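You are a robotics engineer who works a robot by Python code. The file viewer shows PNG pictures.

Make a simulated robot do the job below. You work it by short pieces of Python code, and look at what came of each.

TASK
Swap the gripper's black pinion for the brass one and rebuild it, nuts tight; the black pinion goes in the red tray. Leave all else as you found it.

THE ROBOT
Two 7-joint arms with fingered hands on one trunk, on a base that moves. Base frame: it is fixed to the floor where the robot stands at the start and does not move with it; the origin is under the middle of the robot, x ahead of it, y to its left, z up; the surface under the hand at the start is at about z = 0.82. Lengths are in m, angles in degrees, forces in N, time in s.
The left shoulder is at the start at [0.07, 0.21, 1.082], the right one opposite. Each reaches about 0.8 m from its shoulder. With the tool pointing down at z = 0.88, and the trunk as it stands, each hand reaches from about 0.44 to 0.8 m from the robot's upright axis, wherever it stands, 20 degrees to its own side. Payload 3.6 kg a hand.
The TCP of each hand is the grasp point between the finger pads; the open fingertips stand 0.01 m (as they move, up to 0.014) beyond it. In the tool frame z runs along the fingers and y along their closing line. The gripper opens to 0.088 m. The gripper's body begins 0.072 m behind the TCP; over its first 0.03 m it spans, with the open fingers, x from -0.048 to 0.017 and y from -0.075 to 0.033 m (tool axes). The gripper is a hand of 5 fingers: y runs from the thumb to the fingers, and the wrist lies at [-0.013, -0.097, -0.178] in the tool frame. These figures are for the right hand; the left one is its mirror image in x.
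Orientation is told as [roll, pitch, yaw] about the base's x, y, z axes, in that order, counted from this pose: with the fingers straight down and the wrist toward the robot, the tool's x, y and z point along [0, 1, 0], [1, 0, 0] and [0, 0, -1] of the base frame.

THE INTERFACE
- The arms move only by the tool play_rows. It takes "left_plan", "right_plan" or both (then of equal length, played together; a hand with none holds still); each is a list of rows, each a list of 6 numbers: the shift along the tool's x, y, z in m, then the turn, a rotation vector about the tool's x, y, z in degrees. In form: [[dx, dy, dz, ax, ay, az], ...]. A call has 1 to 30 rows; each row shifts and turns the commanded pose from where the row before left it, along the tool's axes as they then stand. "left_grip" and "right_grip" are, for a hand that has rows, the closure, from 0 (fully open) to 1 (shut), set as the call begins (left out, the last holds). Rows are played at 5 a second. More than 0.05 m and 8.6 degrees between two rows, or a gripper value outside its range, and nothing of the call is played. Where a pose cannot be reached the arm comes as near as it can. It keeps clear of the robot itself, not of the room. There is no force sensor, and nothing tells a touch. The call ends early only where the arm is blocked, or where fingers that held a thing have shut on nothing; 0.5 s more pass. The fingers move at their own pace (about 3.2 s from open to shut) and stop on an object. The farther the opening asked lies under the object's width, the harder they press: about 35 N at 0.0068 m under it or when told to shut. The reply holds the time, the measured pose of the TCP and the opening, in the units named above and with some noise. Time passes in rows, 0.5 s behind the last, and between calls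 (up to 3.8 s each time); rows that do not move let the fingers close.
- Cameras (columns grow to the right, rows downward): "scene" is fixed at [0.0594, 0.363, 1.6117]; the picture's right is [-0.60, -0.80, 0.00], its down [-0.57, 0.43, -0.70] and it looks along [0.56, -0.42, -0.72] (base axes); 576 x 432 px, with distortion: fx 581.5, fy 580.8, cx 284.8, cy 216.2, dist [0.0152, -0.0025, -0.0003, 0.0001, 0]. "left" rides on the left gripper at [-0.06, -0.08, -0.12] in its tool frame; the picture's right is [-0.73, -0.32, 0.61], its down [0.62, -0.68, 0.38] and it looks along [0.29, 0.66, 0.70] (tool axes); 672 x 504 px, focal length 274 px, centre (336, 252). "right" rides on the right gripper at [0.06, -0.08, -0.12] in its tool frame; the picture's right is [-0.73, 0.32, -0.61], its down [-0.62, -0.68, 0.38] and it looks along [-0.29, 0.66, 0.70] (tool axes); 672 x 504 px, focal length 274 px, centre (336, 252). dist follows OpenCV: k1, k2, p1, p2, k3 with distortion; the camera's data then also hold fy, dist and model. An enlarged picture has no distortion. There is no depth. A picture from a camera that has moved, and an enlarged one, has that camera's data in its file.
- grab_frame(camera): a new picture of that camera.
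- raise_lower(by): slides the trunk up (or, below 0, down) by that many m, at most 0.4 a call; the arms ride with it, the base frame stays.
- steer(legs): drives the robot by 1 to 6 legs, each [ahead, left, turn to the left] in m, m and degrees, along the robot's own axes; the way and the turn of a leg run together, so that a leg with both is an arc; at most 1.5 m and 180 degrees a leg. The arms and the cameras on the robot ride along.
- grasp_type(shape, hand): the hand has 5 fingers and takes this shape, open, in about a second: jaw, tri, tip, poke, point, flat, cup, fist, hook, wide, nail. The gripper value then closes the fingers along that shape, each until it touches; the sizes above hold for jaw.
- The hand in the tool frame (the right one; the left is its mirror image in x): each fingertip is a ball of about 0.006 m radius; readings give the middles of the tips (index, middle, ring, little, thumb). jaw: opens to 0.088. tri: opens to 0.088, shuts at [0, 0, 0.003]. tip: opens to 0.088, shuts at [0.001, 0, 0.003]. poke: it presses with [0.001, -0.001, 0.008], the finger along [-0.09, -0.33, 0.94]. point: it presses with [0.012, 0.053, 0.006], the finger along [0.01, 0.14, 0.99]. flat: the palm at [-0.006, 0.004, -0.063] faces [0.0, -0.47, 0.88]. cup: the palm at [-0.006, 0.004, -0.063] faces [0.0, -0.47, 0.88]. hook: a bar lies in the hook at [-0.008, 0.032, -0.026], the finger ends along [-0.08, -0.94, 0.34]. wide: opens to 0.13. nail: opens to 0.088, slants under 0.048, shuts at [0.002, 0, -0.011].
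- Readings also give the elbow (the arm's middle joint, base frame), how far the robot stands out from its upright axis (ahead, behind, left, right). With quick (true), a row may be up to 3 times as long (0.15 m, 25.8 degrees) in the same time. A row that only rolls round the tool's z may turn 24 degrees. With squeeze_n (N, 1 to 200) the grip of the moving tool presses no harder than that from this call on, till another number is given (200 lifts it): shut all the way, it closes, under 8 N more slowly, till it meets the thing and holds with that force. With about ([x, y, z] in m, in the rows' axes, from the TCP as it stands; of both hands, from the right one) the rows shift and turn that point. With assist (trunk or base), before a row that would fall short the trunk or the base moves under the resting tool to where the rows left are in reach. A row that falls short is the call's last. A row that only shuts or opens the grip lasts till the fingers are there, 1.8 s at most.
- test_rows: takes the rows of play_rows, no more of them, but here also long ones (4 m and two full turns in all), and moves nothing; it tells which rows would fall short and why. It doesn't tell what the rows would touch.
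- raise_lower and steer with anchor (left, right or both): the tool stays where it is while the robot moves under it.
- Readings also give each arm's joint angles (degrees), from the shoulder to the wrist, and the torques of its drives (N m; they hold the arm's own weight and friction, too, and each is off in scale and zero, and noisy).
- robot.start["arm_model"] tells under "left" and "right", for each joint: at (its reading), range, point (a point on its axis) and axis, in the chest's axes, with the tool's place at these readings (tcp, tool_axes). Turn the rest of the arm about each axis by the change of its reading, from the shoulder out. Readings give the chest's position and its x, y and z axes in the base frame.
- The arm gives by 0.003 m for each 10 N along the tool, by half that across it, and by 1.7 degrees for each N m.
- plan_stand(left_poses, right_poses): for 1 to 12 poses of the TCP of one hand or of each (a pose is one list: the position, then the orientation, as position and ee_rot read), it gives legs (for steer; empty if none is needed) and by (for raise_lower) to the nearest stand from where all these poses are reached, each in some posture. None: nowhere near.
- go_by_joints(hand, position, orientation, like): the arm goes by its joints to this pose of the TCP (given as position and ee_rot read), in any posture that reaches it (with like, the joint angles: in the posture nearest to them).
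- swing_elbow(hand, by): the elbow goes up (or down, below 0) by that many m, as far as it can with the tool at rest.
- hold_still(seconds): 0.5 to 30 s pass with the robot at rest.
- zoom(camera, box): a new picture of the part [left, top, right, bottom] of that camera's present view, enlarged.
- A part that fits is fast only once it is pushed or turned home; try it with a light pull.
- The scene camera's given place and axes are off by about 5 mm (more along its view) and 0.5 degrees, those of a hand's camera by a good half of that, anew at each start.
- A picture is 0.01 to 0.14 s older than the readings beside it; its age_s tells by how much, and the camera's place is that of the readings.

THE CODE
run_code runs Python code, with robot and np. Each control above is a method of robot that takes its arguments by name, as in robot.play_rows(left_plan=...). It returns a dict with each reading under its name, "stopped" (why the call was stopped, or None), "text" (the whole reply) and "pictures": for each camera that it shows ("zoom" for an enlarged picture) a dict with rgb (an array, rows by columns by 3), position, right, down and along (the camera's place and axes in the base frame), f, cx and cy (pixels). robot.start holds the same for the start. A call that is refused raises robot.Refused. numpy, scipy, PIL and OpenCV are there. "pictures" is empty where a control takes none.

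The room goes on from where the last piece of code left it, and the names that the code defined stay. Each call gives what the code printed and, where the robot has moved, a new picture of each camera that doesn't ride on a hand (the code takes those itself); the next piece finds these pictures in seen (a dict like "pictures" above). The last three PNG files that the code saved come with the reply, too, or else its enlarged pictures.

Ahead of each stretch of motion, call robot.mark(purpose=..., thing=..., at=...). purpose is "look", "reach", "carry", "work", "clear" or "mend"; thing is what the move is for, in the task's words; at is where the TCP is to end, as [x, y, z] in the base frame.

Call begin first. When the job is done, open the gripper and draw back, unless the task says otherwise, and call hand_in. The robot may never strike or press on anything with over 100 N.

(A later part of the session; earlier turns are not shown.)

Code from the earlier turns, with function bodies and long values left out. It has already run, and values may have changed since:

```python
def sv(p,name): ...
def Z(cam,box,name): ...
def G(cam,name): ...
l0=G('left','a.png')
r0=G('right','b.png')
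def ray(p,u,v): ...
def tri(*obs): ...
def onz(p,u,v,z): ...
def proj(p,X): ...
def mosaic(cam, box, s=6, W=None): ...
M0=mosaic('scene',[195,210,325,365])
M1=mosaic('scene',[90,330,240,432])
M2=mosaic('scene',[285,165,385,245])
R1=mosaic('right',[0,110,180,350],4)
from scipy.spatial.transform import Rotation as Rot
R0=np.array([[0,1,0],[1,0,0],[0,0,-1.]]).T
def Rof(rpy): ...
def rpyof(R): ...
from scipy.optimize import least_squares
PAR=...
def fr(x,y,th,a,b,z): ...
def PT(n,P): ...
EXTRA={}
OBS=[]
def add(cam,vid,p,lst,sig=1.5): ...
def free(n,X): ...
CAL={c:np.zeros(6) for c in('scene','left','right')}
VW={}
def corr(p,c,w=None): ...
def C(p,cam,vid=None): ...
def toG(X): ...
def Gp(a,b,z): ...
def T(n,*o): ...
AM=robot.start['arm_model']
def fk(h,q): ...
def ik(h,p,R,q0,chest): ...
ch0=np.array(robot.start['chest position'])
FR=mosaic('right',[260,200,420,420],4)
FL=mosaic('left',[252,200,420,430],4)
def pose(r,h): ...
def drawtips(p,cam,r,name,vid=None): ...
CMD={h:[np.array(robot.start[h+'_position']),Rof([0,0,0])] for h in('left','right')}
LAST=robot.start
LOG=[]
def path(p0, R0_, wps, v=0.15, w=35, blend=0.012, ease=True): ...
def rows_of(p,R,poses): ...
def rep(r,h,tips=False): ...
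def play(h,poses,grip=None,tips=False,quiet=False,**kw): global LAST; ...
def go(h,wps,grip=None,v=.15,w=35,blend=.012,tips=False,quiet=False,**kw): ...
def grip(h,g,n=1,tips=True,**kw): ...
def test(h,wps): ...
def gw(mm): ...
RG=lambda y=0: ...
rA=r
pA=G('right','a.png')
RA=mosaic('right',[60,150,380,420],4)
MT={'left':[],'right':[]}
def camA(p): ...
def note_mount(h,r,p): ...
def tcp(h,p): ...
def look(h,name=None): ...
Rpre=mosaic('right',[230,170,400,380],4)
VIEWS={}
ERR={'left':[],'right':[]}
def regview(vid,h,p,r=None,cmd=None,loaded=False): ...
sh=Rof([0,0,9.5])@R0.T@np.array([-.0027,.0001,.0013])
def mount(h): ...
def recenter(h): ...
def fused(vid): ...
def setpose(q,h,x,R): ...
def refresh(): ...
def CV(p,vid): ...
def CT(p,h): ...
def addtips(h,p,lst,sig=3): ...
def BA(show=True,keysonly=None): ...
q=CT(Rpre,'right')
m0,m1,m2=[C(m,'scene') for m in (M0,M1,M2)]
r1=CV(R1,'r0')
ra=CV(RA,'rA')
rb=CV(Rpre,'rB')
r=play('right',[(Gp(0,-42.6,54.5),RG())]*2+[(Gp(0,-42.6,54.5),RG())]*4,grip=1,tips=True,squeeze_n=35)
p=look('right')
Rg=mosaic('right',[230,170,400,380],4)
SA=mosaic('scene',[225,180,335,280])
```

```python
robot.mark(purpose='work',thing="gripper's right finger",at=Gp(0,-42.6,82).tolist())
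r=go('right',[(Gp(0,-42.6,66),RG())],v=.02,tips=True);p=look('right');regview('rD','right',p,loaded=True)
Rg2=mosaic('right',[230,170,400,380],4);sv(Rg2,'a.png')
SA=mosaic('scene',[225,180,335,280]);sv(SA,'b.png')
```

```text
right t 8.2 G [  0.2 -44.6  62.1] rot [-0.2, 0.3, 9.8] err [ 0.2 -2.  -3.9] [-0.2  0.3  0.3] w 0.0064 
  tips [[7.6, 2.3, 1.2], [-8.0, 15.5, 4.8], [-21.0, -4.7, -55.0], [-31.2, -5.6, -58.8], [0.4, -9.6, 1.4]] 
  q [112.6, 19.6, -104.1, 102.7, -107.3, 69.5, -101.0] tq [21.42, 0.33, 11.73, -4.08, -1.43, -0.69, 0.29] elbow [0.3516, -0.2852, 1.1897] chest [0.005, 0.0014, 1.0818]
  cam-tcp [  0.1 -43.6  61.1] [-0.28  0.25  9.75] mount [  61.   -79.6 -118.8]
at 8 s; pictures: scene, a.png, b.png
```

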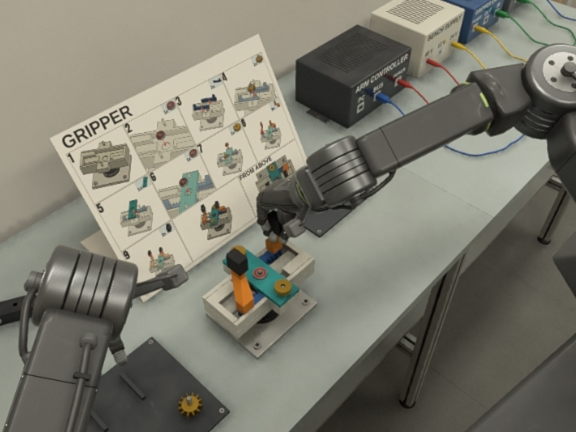

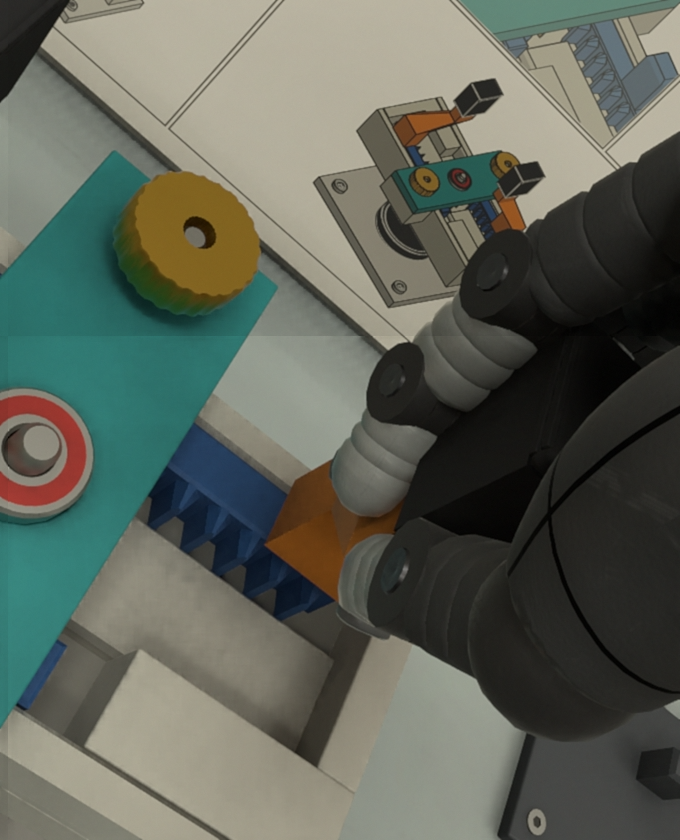

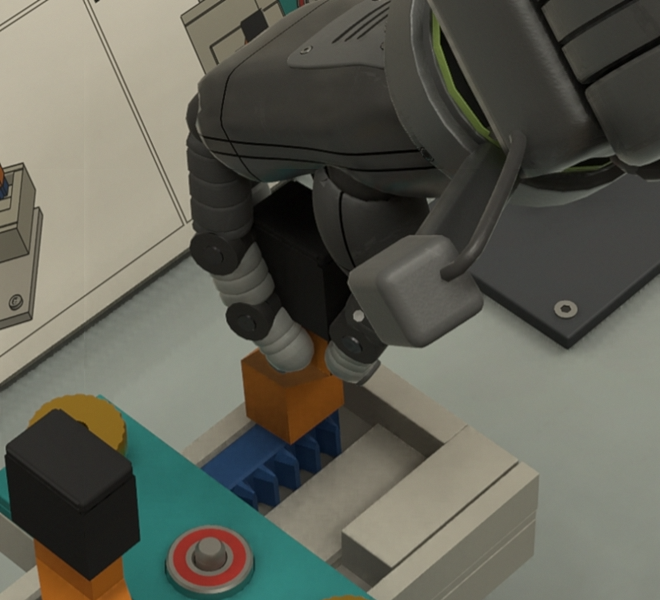

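```python
robot.mark(purpose='mend',thing="gripper's right finger",at=Gp(0,-43.5,58).tolist())
r=play('right',[(Gp(0,-43.5,58),RG())]*7,grip=gw(50),tips=True);p=look('right')
SA=mosaic('scene',[225,180,335,280]);sv(SA,'b.png')
rng=np.random.default_rng(0)
def allik(h,p,R,dz=0,n=12,dxy=(0,0)):
    lo,hi=np.array(AM[h]['range']).T;out={}
    for i in range(n):
        q0=np.array(LAST[h+'_joint angles'],float)
        if i: q0[4:]=rng.uniform(lo[4:],hi[4:]);q0[:4]+=rng.normal(0,25,4)
        q,e=ik(h,p,R,q0,ch0+[dxy[0],dxy[1],dz])
        if e<.1:
            m=np.minimum(q-lo,hi-q).min();k=(np.sign(q[5]),np.sign(q[6]) if abs(q[6])>90 else 0)
            if k not in out or m>out[k][1]: out[k]=(q.round().tolist(),round(m))
    return list(out.values())
for y in(90,-90):
  for dz in(0,.12):
    for nm,p in(('R',Gp(0,-43,65)),('L',Gp(0,43,65)),('Lup',Gp(0,43,100)),('p1',Gp(56,-224,-22)),('p2',Gp(104,-335,-22))):
        print(y,dz,nm,allik('right',p,RG(y),dz))
```

```text
right t 9.9 G [ -0.3 -43.9  58.6] rot [0.0, 0.2, 9.5] err [-0.3 -0.4  0.6] [0.  0.2 0. ] w 0.0507 
  tips [[6.0, 31.5, 4.3], [-6.4, 30.7, 4.8], [-21.1, -6.0, -46.6], [-29.7, -6.9, -52.3], [-0.2, -31.8, 2.7]] 
  q [112.2, 19.8, -104.2, 102.8, -107.8, 69.2, -100.6] tq [14.56, -0.38, 6.37, -2.13, -0.38, -0.13, -0.1] elbow [0.3477, -0.2888, 1.1862] chest [0.0027, 0.0006, 1.0827]
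  cam-tcp [ -0.7 -43.1  58.9] [0.1  0.27 9.49] mount [  60.5  -79.8 -120.6]
90 0 R [([112.0, 18.0, -113.0, 75.0, -34.0, 59.0, 120.0], 22), ([110.0, 19.0, -110.0, 75.0, 143.0, -60.0, -59.0], 21)]
90 0 L [([117.0, 3.0, -123.0, 68.0, -18.0, 53.0, 117.0], 24), ([100.0, 8.0, -94.0, 68.0, 126.0, -64.0, -45.0], 17)]
90 0 Lup [([112.0, 6.0, -107.0, 66.0, 144.0, -61.0, -52.0], 20), ([102.0, 8.0, -91.0, 66.0, -54.0, 68.0, 136.0], 13)]
90 0 p1 [([104.0, 18.0, -139.0, 45.0, -8.0, 73.0, 82.0], 8), ([95.0, 24.0, -110.0, 46.0, 144.0, -77.0, -88.0], 4), ([97.0, 24.0, -114.0, 45.0, -33.0, 76.0, 91.0], 5), ([98.0, 23.0, -118.0, 46.0, 151.0, -76.0, -90.0], 5)]
90 0 p2 []
90 0.12 R [([100.0, 17.0, -117.0, 75.0, -38.0, 49.0, 114.0], 30), ([91.0, 20.0, -101.0, 75.0, 124.0, -56.0, -57.0], 25)]
90 0.12 L [([85.0, 9.0, -92.0, 69.0, 113.0, -58.0, -47.0], 23), ([103.0, 3.0, -123.0, 69.0, -28.0, 43.0, 116.0], 24)]
90 0.12 Lup [([90.0, 9.0, -94.0, 70.0, 117.0, -59.0, -46.0], 22), ([102.0, 6.0, -114.0, 70.0, -39.0, 49.0, 123.0], 29)]
90 0.12 p1 [([86.0, 16.0, -128.0, 32.0, -18.0, 71.0, 77.0], 10), ([71.0, 18.0, -73.0, 33.0, 109.0, -81.0, -92.0], 0)]
90 0.12 p2 []
-90 0 R []
-90 0 L []
-90 0 Lup []
-90 0 p1 [([114.0, 1.0, -145.0, 64.0, -70.0, 81.0, -52.0], 0), ([114.0, 0.0, -146.0, 64.0, 110.0, -81.0, 128.0], 0)]
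-90 0 p2 [([103.0, 5.0, -147.0, 38.0, -73.0, 80.0, -74.0], 0), ([103.0, 6.0, -143.0, 38.0, 103.0, -81.0, 107.0], 0), ([81.0, -22.0, 67.0, 38.0, -103.0, -81.0, 69.0], 0)]
-90 0.12 R []
-90 0.12 L []
-90 0.12 Lup []
-90 0.12 p1 [([96.0, 0.0, -141.0, 55.0, -82.0, 77.0, -47.0], 4), ([94.0, 3.0, -135.0, 55.0, 91.0, -81.0, 133.0], 0)]
-90 0.12 p2 [([82.0, -0.0, -140.0, 15.0, -81.0, 75.0, -77.0], 6)]
at 10 s; pictures: scene, b.png
```

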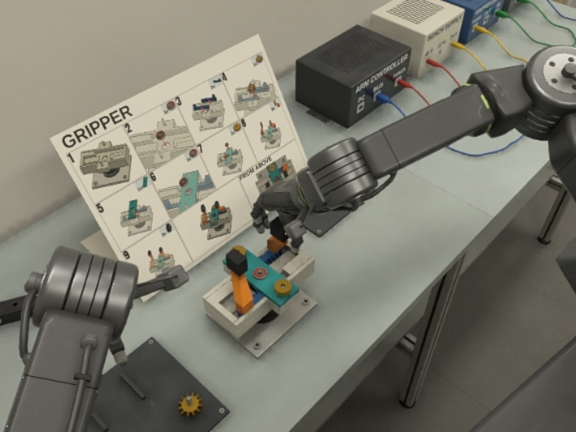

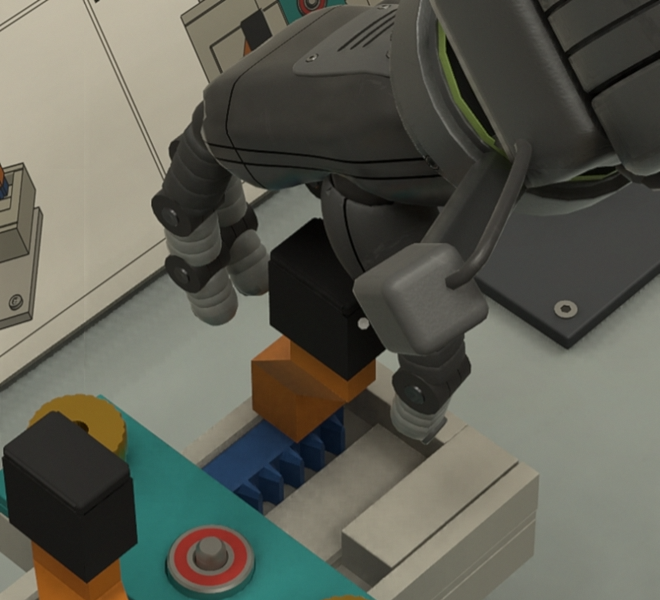

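```python
def RGt(y,tb=0,ta=0):
    # yaw y in the gripper's frame, then fingertips leaning away from the robot by tb, then to the left by ta
    Z_=Rot.from_euler('z',PAR['th'],degrees=True).as_matrix()
    return Z_@Rot.from_euler('yx',[-tb,ta],degrees=True).as_matrix()@Rof([0,0,y])
for y in(-90,90):
  for tb in((20,35,50) if y<0 else (12,25)):
   for dz in(0,.1):
    print('yaw',y,'tilt',tb,'dz',dz)
    for nm,p in(('R',Gp(0,-44,55)),('Lup',Gp(0,44,90)),('p1',Gp(56,-224,-30)),('p2',Gp(104,-335,-30))):
        print('   ',nm,allik('right',p,RGt(y,tb),dz,n=7)[:2])
```

```text
yaw -90 tilt 20 dz 0
    R [([136.0, -18.0, -139.0, 82.0, -60.0, 75.0, -21.0], 5)]
    Lup []
    p1 [([118.0, 7.0, -143.0, 85.0, -90.0, 70.0, -22.0], 4), ([114.0, 12.0, -135.0, 85.0, 83.0, -77.0, 157.0], 4)]
    p2 [([109.0, 19.0, -137.0, 69.0, -100.0, 69.0, -40.0], 10), ([56.0, -23.0, 28.0, 69.0, 115.0, 80.0, -113.0], 0)]
yaw -90 tilt 20 dz 0.1
    R [([120.0, -18.0, -139.0, 82.0, -74.0, 75.0, -10.0], 5), ([118.0, -16.0, -136.0, 82.0, 102.0, -78.0, 171.0], 1)]
    Lup []
    p1 [([102.0, 7.0, -141.0, 78.0, -102.0, 70.0, -16.0], 6)]
    p2 [([90.0, 21.0, -121.0, 62.0, -118.0, 71.0, -38.0], 10), ([97.0, 16.0, -138.0, 62.0, 75.0, -63.0, 145.0], 9)]
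yaw -90 tilt 35 dz 0
    R [([139.0, -19.0, -138.0, 93.0, -73.0, 70.0, 0.0], 4)]
    Lup []
    p1 [([117.0, 11.0, -141.0, 96.0, -110.0, 71.0, -0.0], 6)]
    p2 [([106.0, 28.0, -130.0, 82.0, -123.0, 70.0, -20.0], 11), ([44.0, -20.0, 19.0, 82.0, -52.0, -74.0, 73.0], 3)]
yaw -90 tilt 35 dz 0.1
    R [([116.0, -14.0, -134.0, 91.0, -94.0, 80.0, 12.0], 1), ([120.0, -18.0, -138.0, 91.0, 91.0, -74.0, -168.0], 4)]
    Lup []
    p1 [([95.0, 16.0, -129.0, 88.0, -129.0, 79.0, 0.0], 2), ([105.0, 6.0, -147.0, 88.0, 64.0, -66.0, -171.0], 0)]
    p2 [([93.0, 25.0, -129.0, 74.0, -131.0, 66.0, -14.0], 15), ([78.0, 31.0, -103.0, 74.0, 34.0, -75.0, 154.0], 6)]
yaw -90 tilt 50 dz 0
    R [([134.0, -16.0, -133.0, 101.0, -93.0, 78.0, 23.0], 3), ([132.0, -14.0, -131.0, 101.0, 85.0, -81.0, -157.0], 0)]
    Lup []
    p1 [([116.0, 11.0, -144.0, 102.0, -126.0, 74.0, 22.0], 3), ([111.0, 16.0, -137.0, 102.0, 49.0, -80.0, -163.0], 1)]
    p2 [([106.0, 30.0, -133.0, 90.0, -140.0, 69.0, 1.0], 12), ([82.0, 40.0, -97.0, 90.0, 24.0, -81.0, 162.0], 0)]
yaw -90 tilt 50 dz 0.1
    R [([119.0, -21.0, -140.0, 97.0, -101.0, 78.0, 33.0], 2)]
    Lup []
    p1 [([96.0, 13.0, -139.0, 93.0, -140.0, 79.0, 23.0], 2), ([99.0, 10.0, -144.0, 93.0, 44.0, -76.0, -154.0], 3)]
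    p2 [([84.0, 31.0, -119.0, 80.0, -155.0, 70.0, 0.0], 9), ([93.0, 24.0, -137.0, 80.0, 34.0, -65.0, -169.0], 3)]
yaw 90 tilt 12 dz 0
    R [([112.0, 24.0, -111.0, 87.0, -47.0, 46.0, 123.0], 35), ([83.0, 24.0, -71.0, 87.0, 98.0, -71.0, -43.0], 10)]
    Lup [([137.0, -6.0, -146.0, 80.0, -159.0, -40.0, -91.0], 1), ([110.0, 12.0, -103.0, 80.0, 127.0, -50.0, -45.0], 31)]
    p1 [([101.0, 32.0, -119.0, 64.0, -32.0, 58.0, 87.0], 23), ([87.0, 35.0, -90.0, 64.0, 122.0, -67.0, -83.0], 14)]
    p2 []
yaw 90 tilt 12 dz 0.1
    R [([89.0, 26.0, -97.0, 88.0, 109.0, -48.0, -50.0], 33)]
    Lup [([126.0, -7.0, -147.0, 83.0, -156.0, -29.0, -101.0], 0), ([96.0, 13.0, -100.0, 83.0, 111.0, -45.0, -41.0], 36)]
    p1 [([84.0, 31.0, -106.0, 57.0, -44.0, 56.0, 84.0], 25), ([71.0, 31.0, -79.0, 57.0, 112.0, -65.0, -89.0], 16)]
    p2 []
yaw 90 tilt 25 dz 0
    R [([137.0, 10.0, -147.0, 99.0, -160.0, -21.0, -112.0], 0), ([112.0, 29.0, -110.0, 99.0, -66.0, 35.0, 133.0], 37)]
    Lup [([142.0, -5.0, -145.0, 92.0, -151.0, -23.0, -106.0], 2), ([102.0, 17.0, -90.0, 92.0, -83.0, 49.0, 149.0], 23)]
    p1 [([98.0, 41.0, -111.0, 78.0, 135.0, -44.0, -92.0], 29), ([88.0, 43.0, -95.0, 78.0, 121.0, -51.0, -85.0], 30)]
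    p2 [([93.0, 33.0, -110.0, 39.0, -30.0, 66.0, 63.0], 15), ([84.0, 33.0, -83.0, 39.0, 125.0, -71.0, -110.0], 10)]
yaw 90 tilt 25 dz 0.1
    R [([122.0, 10.0, -146.0, 99.0, -149.0, -11.0, -132.0], 1), ([94.0, 30.0, -105.0, 99.0, 94.0, -33.0, -42.0], 42)]
    Lup [([128.0, -4.0, -144.0, 94.0, -143.0, -11.0, -123.0], 3), ([100.0, 16.0, -106.0, 94.0, 92.0, -33.0, -28.0], 39)]
    p1 [([87.0, 38.0, -112.0, 72.0, -42.0, 37.0, 77.0], 35), ([75.0, 40.0, -92.0, 72.0, 119.0, -45.0, -94.0], 36)]
    p2 [([81.0, 24.0, -115.0, 22.0, -20.0, 66.0, 50.0], 15), ([74.0, 25.0, -82.0, 22.0, 128.0, -70.0, -124.0], 11)]
at 10 s; pictures: none, as the robot has not moved
```

```python
sa=C(SA,'scene');m0=C(M0,'scene');m2=C(M2,'scene');zb=PAR['zb']
print(toG(onz(sa,296,444,zb+.001)),toG(onz(m0,468,271,zb+.001)),toG(onz(sa,251,362,zb+.022)),toG(onz(m0,423,189,zb+.022)))
for u,v in [(179,273),(202,288),(231,267),(349,139),(372,153),(399,132)]: print('peg',toG(onz(m2,u,v,PAR['zp']-.0005)))
RR=RGt(0,0,45);RL=RGt(-90,50,0)
test('right',[(Gp(4,-80,56),RGt(0,0,15)),(Gp(24,-85,41),RR),(Gp(24,-58,14),RR),(Gp(24,-58,45),RR),(Gp(60,-200,30),RR),(Gp(80,-322,-35),RR),(Gp(80,-322,-70),RR),(Gp(80,-355,-37),RR)])
test('left',[(Gp(-70,100,70),RL),(Gp(-50,58,36),RL),(Gp(-24,58,14),RL),(Gp(-24,58,60),RL),(Gp(20,-120,60),RL),(Gp(80,-237,-35),RL),(Gp(80,-237,-70),RL),(Gp(50,-237,-45),RL)])
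for p in(Gp(-24,58,14),Gp(80,-237,-70)):
    q,e=ik('left',p,RL,np.array(LAST['left_joint angles']),ch0);print(q.round(),e,[toG(x+ch0) for x in fk('left',q)[2][[3,5]]])
```

```text
[ 16.5 -48.6   1. ] [ 16.3 -45.4   1. ] [ 32.2 -48.3  22. ] [ 31.9 -45.1  22. ]
peg [  85.2 -229.7  -82.9]
peg [  75.4 -229.6  -82.9]
peg [  74.8 -243.   -82.9]
peg [  85.  -314.7  -82.9]
peg [  75.1 -314.7  -82.9]
peg [  75.  -328.7  -82.9]
right hand would fall short: row 6, 7, 8 (row 6: joint 7 at its end (1 is at the shoulder); short by 0.017 m and 0.0 degrees; another posture of the arm reaches the last pose; with assist the robot looks for a place from which the rows are in reach)
right fingertips at the last pose, as now bent (base frame): [[0.689, -0.262, 0.873], [0.69, -0.272, 0.863], [0.661, -0.323, 0.889], [0.662, -0.333, 0.886], [0.627, -0.278, 0.868]]
left hand would fall short: row 1, 2, 5, 6, 7, 8 (row 1: joint 4 at its end (1 is at the shoulder); short by 0.045 m and 23.0 degrees; another posture of the arm reaches the last pose; with assist the robot looks for a place from which the rows are in reach)
left fingertips at the last pose, as now bent (base frame): [[0.616, -0.212, 0.857], [0.626, -0.212, 0.867], [0.633, -0.211, 0.879], [0.629, -0.209, 0.9], [0.602, -0.114, 0.861]]
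[  93.   60. -102.  136.   31.  -44.    4.] 3.04358302633934e-05 [array([-205.5,  439.5,  180.2]), array([-152.1,  154.9,  137.9])]
[  84.   -3. -106.   66.   32.  -34.   10.] 0.00028262501985786405 [array([-130.1,  128.5,  136.1]), array([ -48.1, -140.1,   53.9])]
at 10 s; pictures: scene
```

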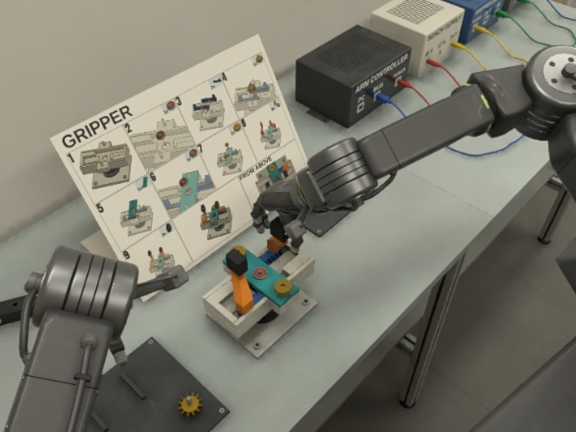

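```python
def rpath(RR): return [(Gp(4,-80,56),RGt(0,0,15)),(Gp(24,-85,41),RR),(Gp(24,-58,14),RR),(Gp(24,-58,45),RR),(Gp(60,-200,30),RR),(Gp(80,-322,-35),RR),(Gp(80,-322,-72),RR),(Gp(80,-355,-37),RR)]
def chain(h,wps,dz=0,q=None):
    q=np.array(LAST[h+'_joint angles']) if q is None else q
    for p,R in wps:
        q,e=ik(h,p,R,q,ch0+[0,0,dz]);print('   ',toG(p),q.round(),round(e,2))
for y,tb,ta in[(0,0,45),(0,0,40),(0,0,35),(-8,0,45),(0,8,45),(0,-8,45)]:
    print(y,tb,ta);print(robot.test_rows(right_plan=rows_of(*CMD['right'],rpath(RGt(y,tb,ta))))['text'].split('\n')[0])
chain('right',rpath(RR));chain('right',rpath(RR),-.1)
```

```text
0 0 45
right hand would fall short: row 6, 7, 8 (row 6: joint 7 at its end (1 is at the shoulder); short by 0.017 m and 0.0 degrees; another posture of the arm reaches the last pose; with assist the robot looks for a place from which the rows are in reach)
0 0 40
right hand would fall short: row 6, 7, 8 (row 6: joint 7 at its end (1 is at the shoulder); short by 0.007 m and 0.0 degrees; another posture of the arm reaches the last pose; with assist the robot looks for a place from which the rows are in reach)
0 0 35
right hand would fall short: row 7, 8 (row 7: joint 7 at its end (1 is at the shoulder); short by 0.025 m and 0.0 degrees; another posture of the arm reaches the last pose; with assist the robot looks for a place from which the rows are in reach)
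-8 0 45
every row is in reach
0 8 45
every row is in reach
0 -8 45
right hand would fall short: row 6, 7, 8 (row 6: joint 7 at its end (1 is at the shoulder); short by 0.04 m and 0.0 degrees; another posture of the arm reaches the last pose; with assist the robot looks for a place from which the rows are in reach)
    [  4. -80.  56.] [ 111.   32. -107.  106. -106.   53. -101.] 0.0
    [ 24. -85.  41.] [  90.   44.  -93.  103. -101.   32. -109.] 0.0
    [ 24. -58.  14.] [  86.   40.  -94.  102. -110.   31. -101.] 0.0
    [ 24. -58.  45.] [  90.   40.  -93.  103. -106.   33. -102.] 0.0
    [  60. -200.   30.] [  78.   49.  -78.   86.  -77.   40. -147.] 0.0
    [  80. -322.  -35.] [  53.   38.  -33.   63.  -90.   64. -172.] 0.85
    [  80. -322.  -72.] [  50.   39.  -35.   63.  -90.   59. -172.] 1.65
    [  80. -355.  -37.] [  53.   40.  -32.   61.  -90.   64. -172.] 2.04
    [  4. -80.  56.] [ 114.   32.  -94.  100.  -95.   65. -111.] 0.0
    [ 24. -85.  41.] [  96.   42.  -83.  101.  -91.   45. -112.] 0.0
    [ 24. -58.  14.] [  96.   40.  -88.  102.  -97.   40. -105.] 0.0
    [ 24. -58.  45.] [ 100.   39.  -88.  101.  -92.   42. -107.] 0.0
    [  60. -200.   30.] [  94.   49.  -83.   85.  -70.   47. -143.] 0.0
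    [  80. -322.  -35.] [  81.   49.  -71.   62.  -61.   57. -171.] 0.0
    [  80. -322.  -72.] [  69.   46.  -56.   62.  -71.   59. -172.] 0.0
    [  80. -355.  -37.] [  65.   39.  -30.   56.  -90.   76. -172.] 0.27
at 10 s; pictures: scene
```

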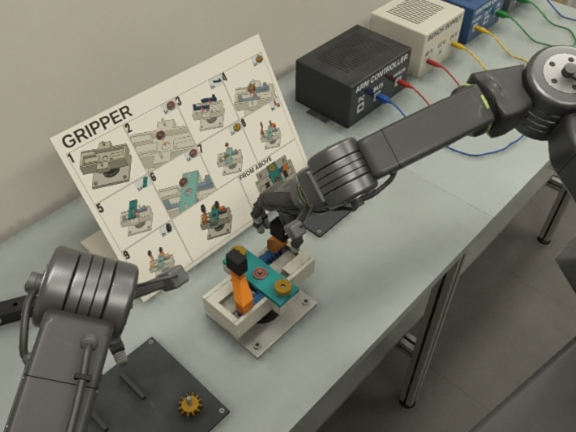

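```python
RR=RGt(0,8,45)
robot.mark(purpose='reach',thing="gripper's right finger",at=Gp(23.6,-60.5,15.3).tolist())
r=go('right',[(Gp(2,-76,57),RGt(0,2,14)),(Gp(20,-84,39),RR),(Gp(23.6,-60.5,15.3),RR)],grip=gw(36),v=.08,tips=True)
ERR['right'].append(np.array(r['right_position'])-CMD['right'][0])
p=look('right','c.png');regview('rE','right',p)
RE=mosaic('right',[200,170,420,400],4);drawtips(RE,'right',r,'a.png')
SA=mosaic('scene',[240,195,350,295]);drawtips(SA,'scene',r,'b.png')
```

```text
right t 12.4 G [ 23.6 -61.6  17. ] rot [45.3, -5.4, 3.9] err [ 0.  -1.1  1.7] [0.  0.2 0.1] w 0.0355 
  tips [[6.6, 24.5, 3.1], [-6.6, 23.7, 2.9], [-21.6, -6.4, -46.1], [-31.0, -6.4, -52.9], [0.1, -25.1, 2.0]] 
  q [86.5, 41.7, -95.0, 109.0, -133.8, 32.2, -79.0] tq [13.48, -1.23, 7.34, 0.14, -0.27, -0.4, -0.09] elbow [0.3164, -0.3943, 1.0652] chest [0.0027, 0.0006, 1.0825]
  cam-tcp [ 22.8 -61.5  16.5] [45.31 -5.37  3.87] mount [  59.7  -80.5 -119.7]
at 12 s; pictures: scene, c.png, a.png, b.png
```

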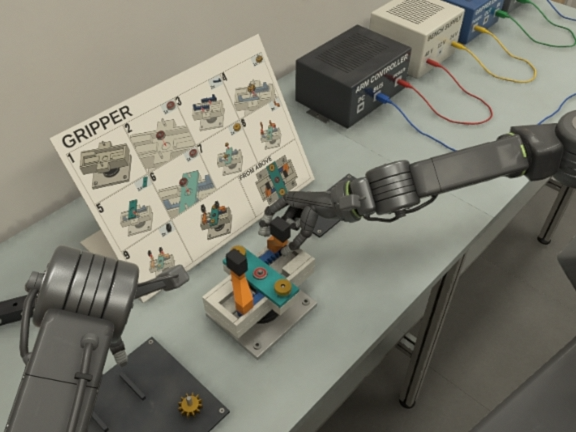

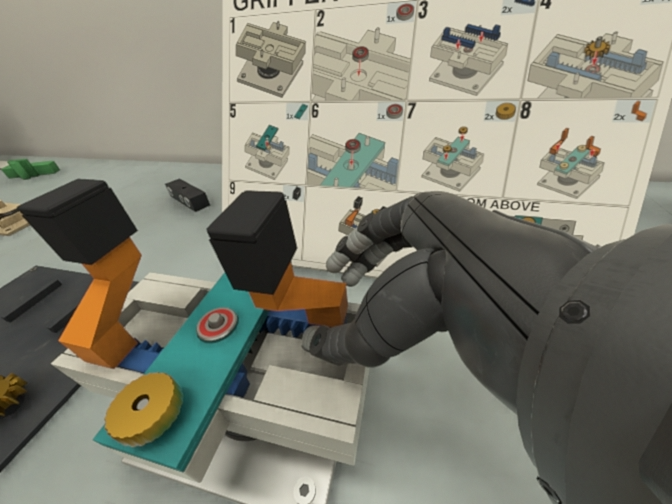

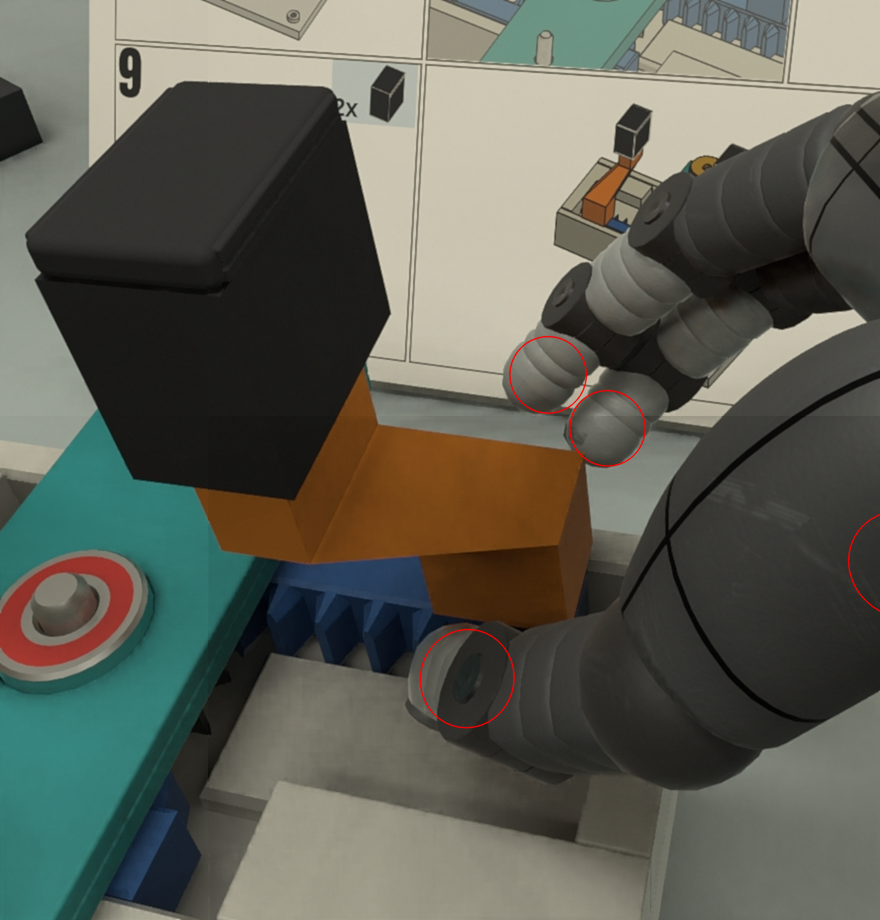

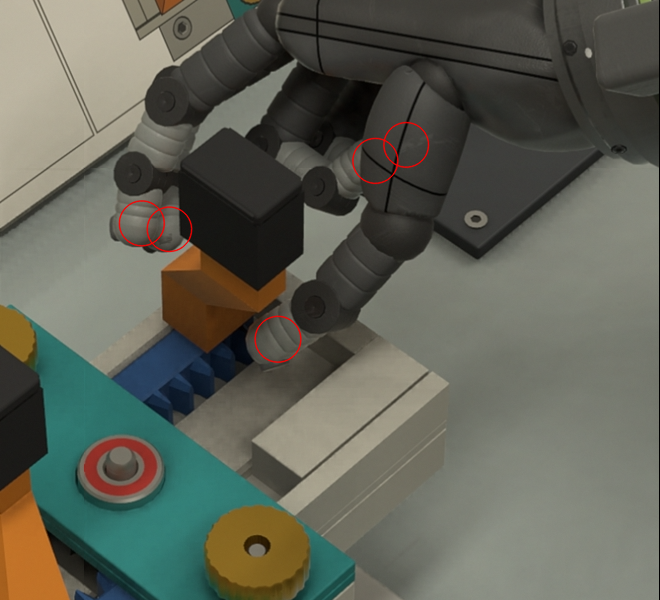

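```python
SH=mosaic('right',[400,0,672,190],4);sv(SH,'c.png')
RE2=mosaic('right',[40,300,380,504],4)
add('right','rE',RE,[(('shaft',0,0),56,587)])
r=play('right',[(Gp(24,-59.6,14.1),RR)]*6,grip=1,tips=True,squeeze_n=35);p=look('right');regview('rF','right',p,loaded=True)
RF=mosaic('right',[200,170,420,400],4);sv(RF,'a.png');sv(RE2,'b.png')
```

```text
right t 14.2 G [ 23.8 -58.8  15.2] rot [45.3, -5.4, 3.8] err [-0.2  0.8  1.1] [ 0.   0.2 -0. ] w 0.0088 
  tips [[9.2, 8.0, 2.9], [-6.4, 10.3, 3.9], [-21.1, -5.7, -49.1], [-30.9, -6.2, -54.4], [0.2, -13.8, 2.4]] 
  q [86.2, 41.4, -94.8, 108.8, -134.4, 32.4, -78.7] tq [12.5, -1.18, 6.17, 0.53, -0.09, -0.17, -0.12] elbow [0.3157, -0.3932, 1.0594] chest [0.0024, 0.0014, 1.0826]
  cam-tcp [ 25.3 -59.9  14.8] [45.26 -5.38  3.85] mount [  58.8  -77.8 -120.4]
at 14 s; pictures: scene, c.png, a.png, b.png
```

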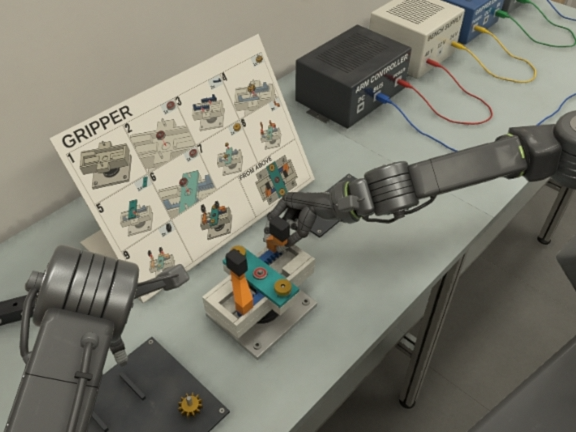

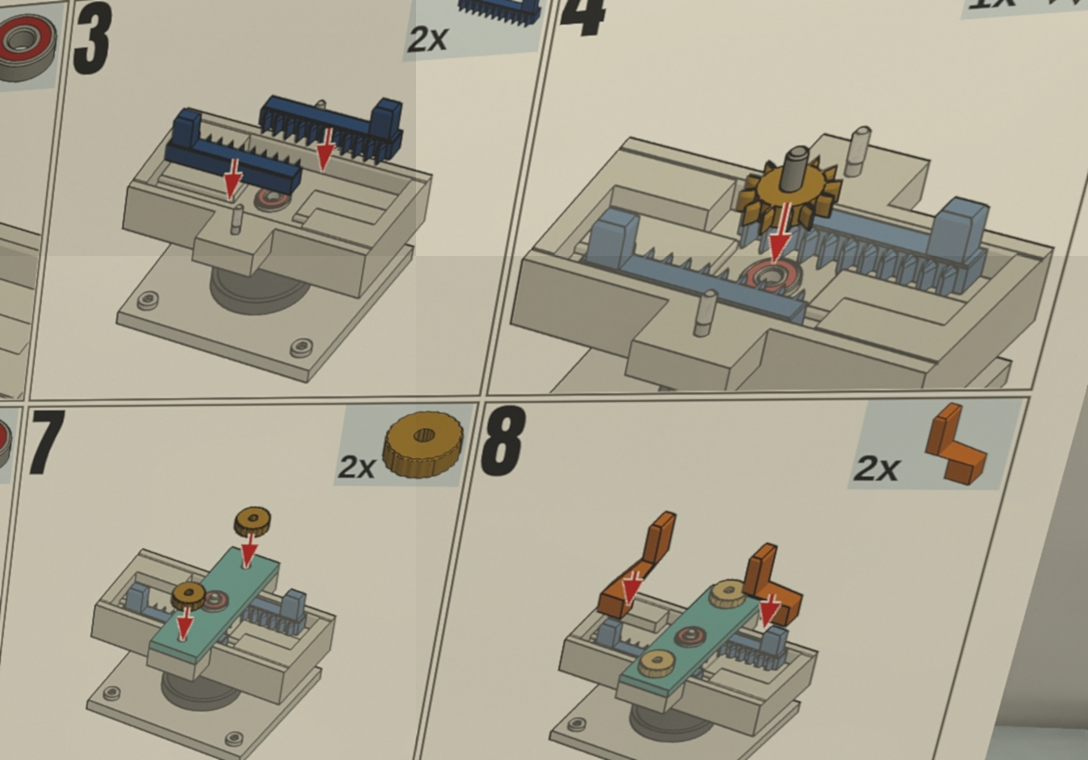

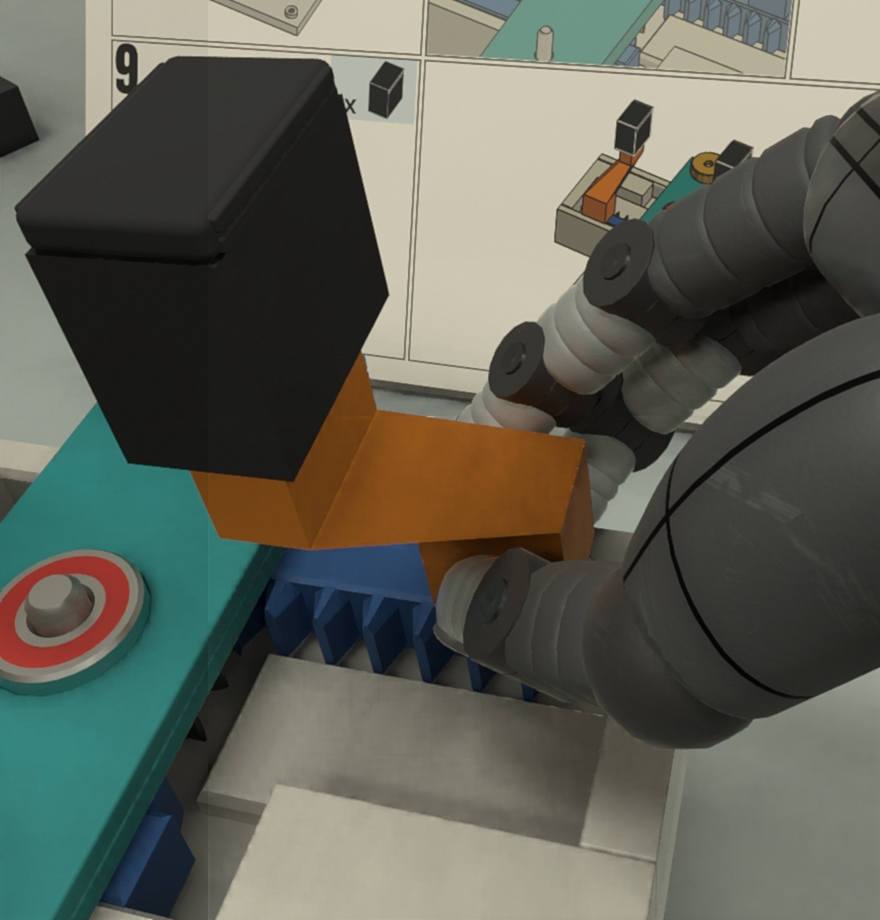

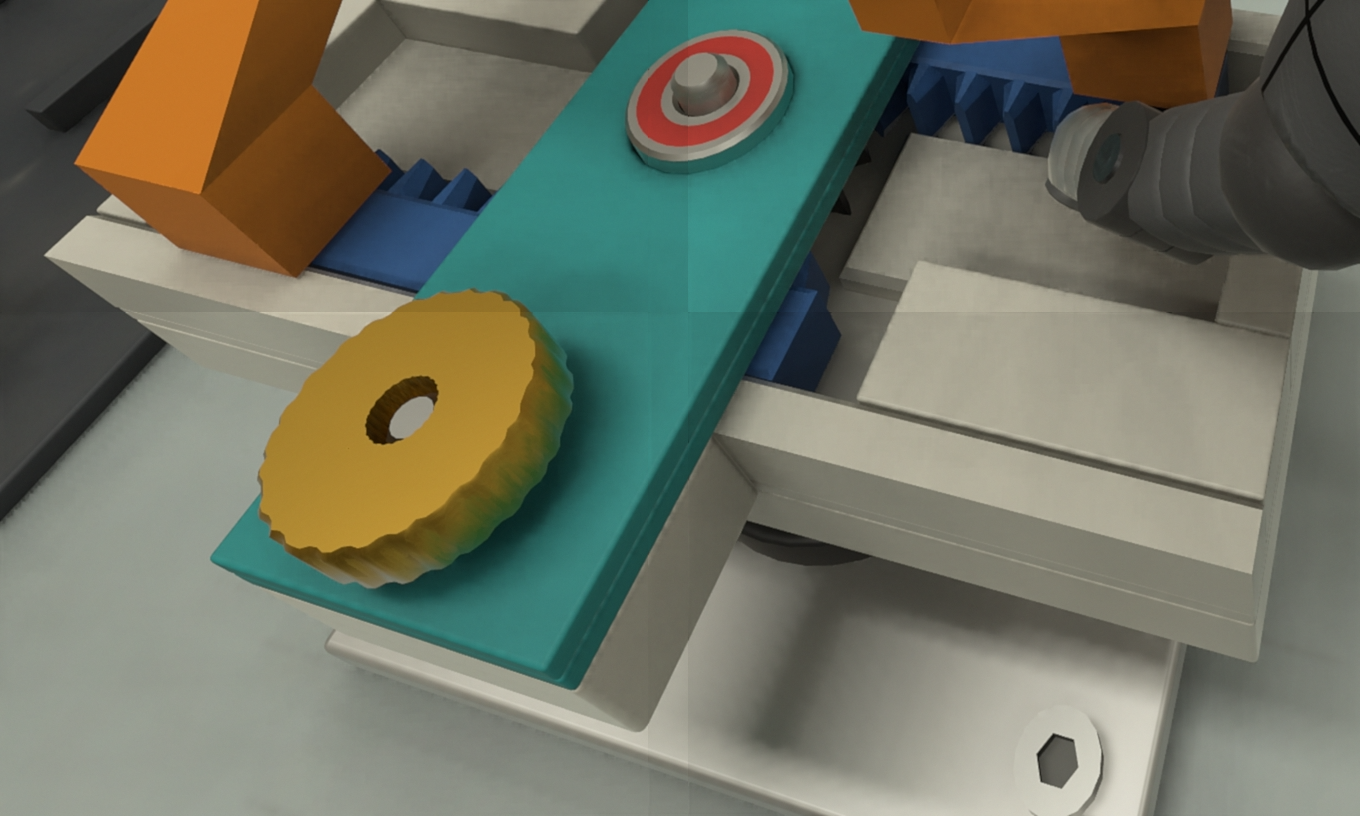

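```python
add('right','rE',RE2,[(('body',-1,1),45,256),(('body',-1,-1),1252,574),(('cover',-1,1),211,556),(('cover',-1,-1),552,668),(('nut',-1,0),402,410),(('screw',-1,-1),1057,760)])
robot.mark(purpose='work',thing="gripper's right finger",at=Gp(24,-59.6,42).tolist())
r=go('right',[(Gp(24,-59.6,24),RR)],v=.02,tips=True);p=look('right');regview('rG','right',p,loaded=True)
RG_=mosaic('right',[200,170,420,400],4);sv(RG_,'a.png')
SA=mosaic('scene',[240,195,350,295]);sv(SA,'b.png')
```

```text
right t 15.7 G [ 23.9 -59.4  24.3] rot [45.2, -5.5, 3.9] err [-0.1  0.2  0.3] [-0.1  0.1  0.1] w 0.0057 
  tips [[8.3, 7.6, 2.8], [-7.6, 7.3, 3.7], [-20.7, -4.2, -54.9], [-31.3, -5.0, -59.1], [-1.0, -14.6, 2.2]] 
  q [87.5, 41.7, -94.8, 109.2, -132.4, 32.7, -79.5] tq [14.11, -0.54, 6.97, -0.16, -0.3, -0.53, -0.09] elbow [0.3165, -0.3926, 1.0678] chest [0.0019, 0.0017, 1.0826]
  cam-tcp [ 22.8 -60.4  23.2] [45.24 -5.36  3.84] mount [  58.2  -80.3 -120.3]
at 16 s; pictures: scene, a.png, b.png
```

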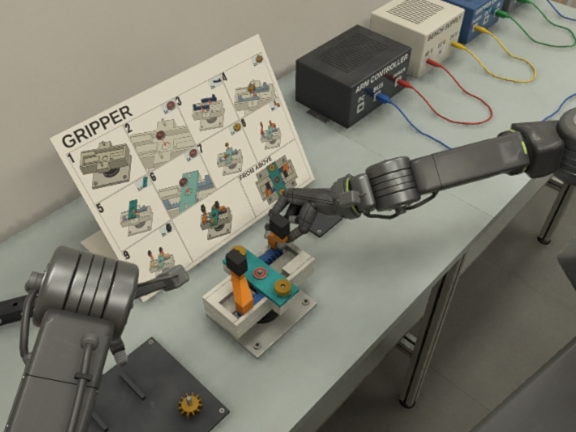

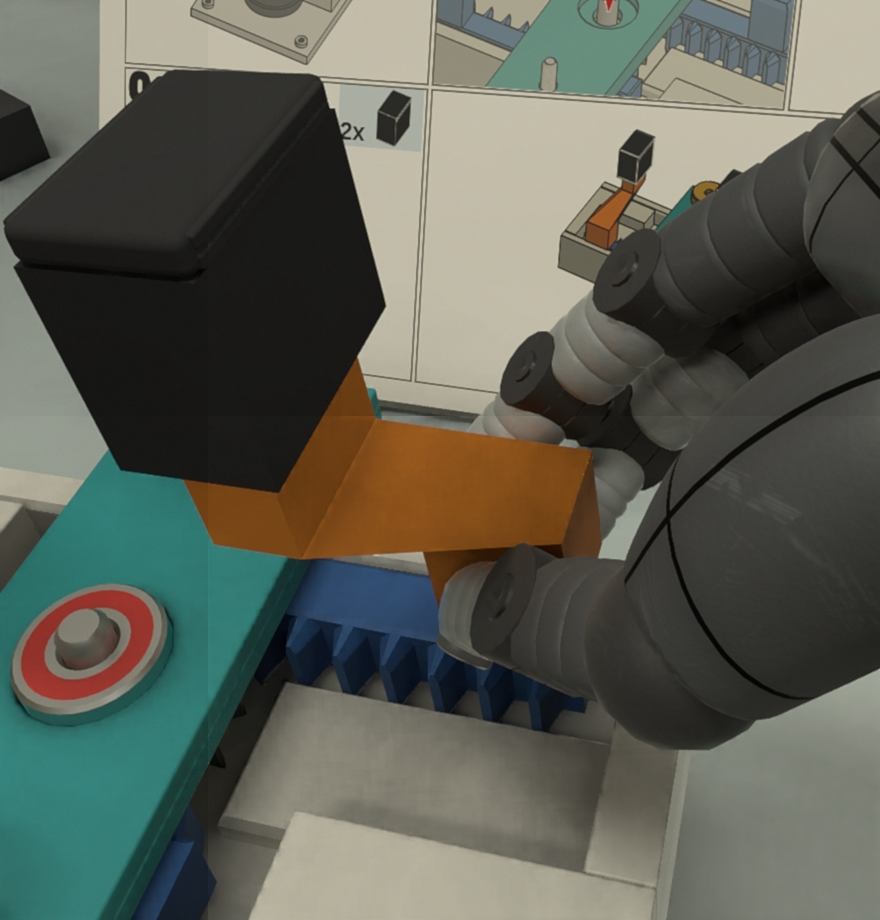

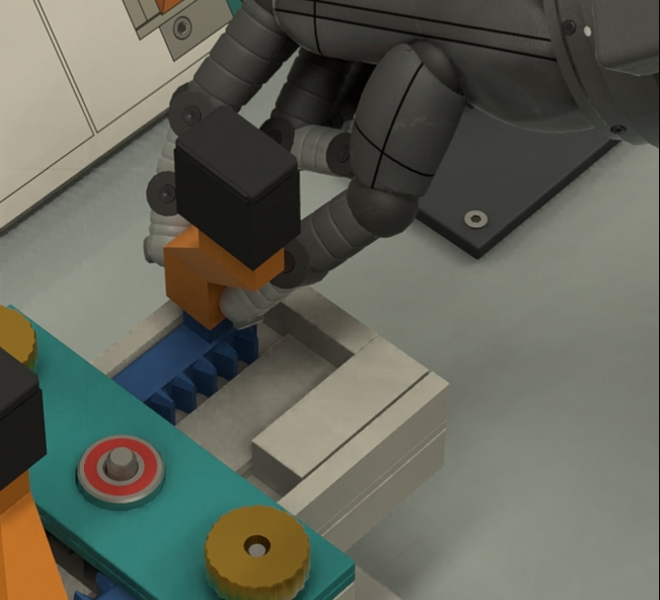

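```python
robot.mark(purpose='carry',thing="gripper's right finger",at=Gp(80,-322.5,-69).tolist())
r=go('right',[(Gp(24,-59.6,38),RR)],v=.04,squeeze_n=22,quiet=True)
r=go('right',[(Gp(28,-85,50),RR),(Gp(60,-220,25),RR),(Gp(80,-320,-20),RR),(Gp(80,-322.5,-42),RR)],v=.16,blend=.02,tips=True)
ERR['right'].append(np.array(r['right_position'])-CMD['right'][0])
p=look('right');regview('rH','right',p)
RH=mosaic('right',[200,170,420,400],4);sv(RH,'a.png')
SH2=mosaic('scene',[285,130,395,240]);sv(SH2,'b.png')
S3=mosaic('scene',[195,210,325,365]);sv(S3,'c.png')
```

```text
right t 20.4 G [  79.3 -322.1  -41.1] rot [45.2, -5.3, 3.6] err [-0.7  0.4  0.9] [-0.1  0.3 -0.2] w 0.0073 
  tips [[6.0, 7.4, 3.3], [-6.9, 8.0, 2.8], [-20.6, -2.7, -54.8], [-31.3, -5.0, -59.1], [1.4, -15.8, 3.0]] 
  q [48.2, 42.7, -34.3, 69.9, -87.3, 52.5, -171.2] tq [14.24, 4.02, 5.72, 2.78, 0.31, -0.54, -0.07] elbow [0.264, -0.4076, 0.942] chest [0.004, -0.0, 1.0801]
  cam-tcp [  80.2 -322.9  -40.6] [45.19 -5.33  3.64] mount [  59.3  -78.4 -120.9]
at 20 s; pictures: scene, a.png, b.png, c.png
```

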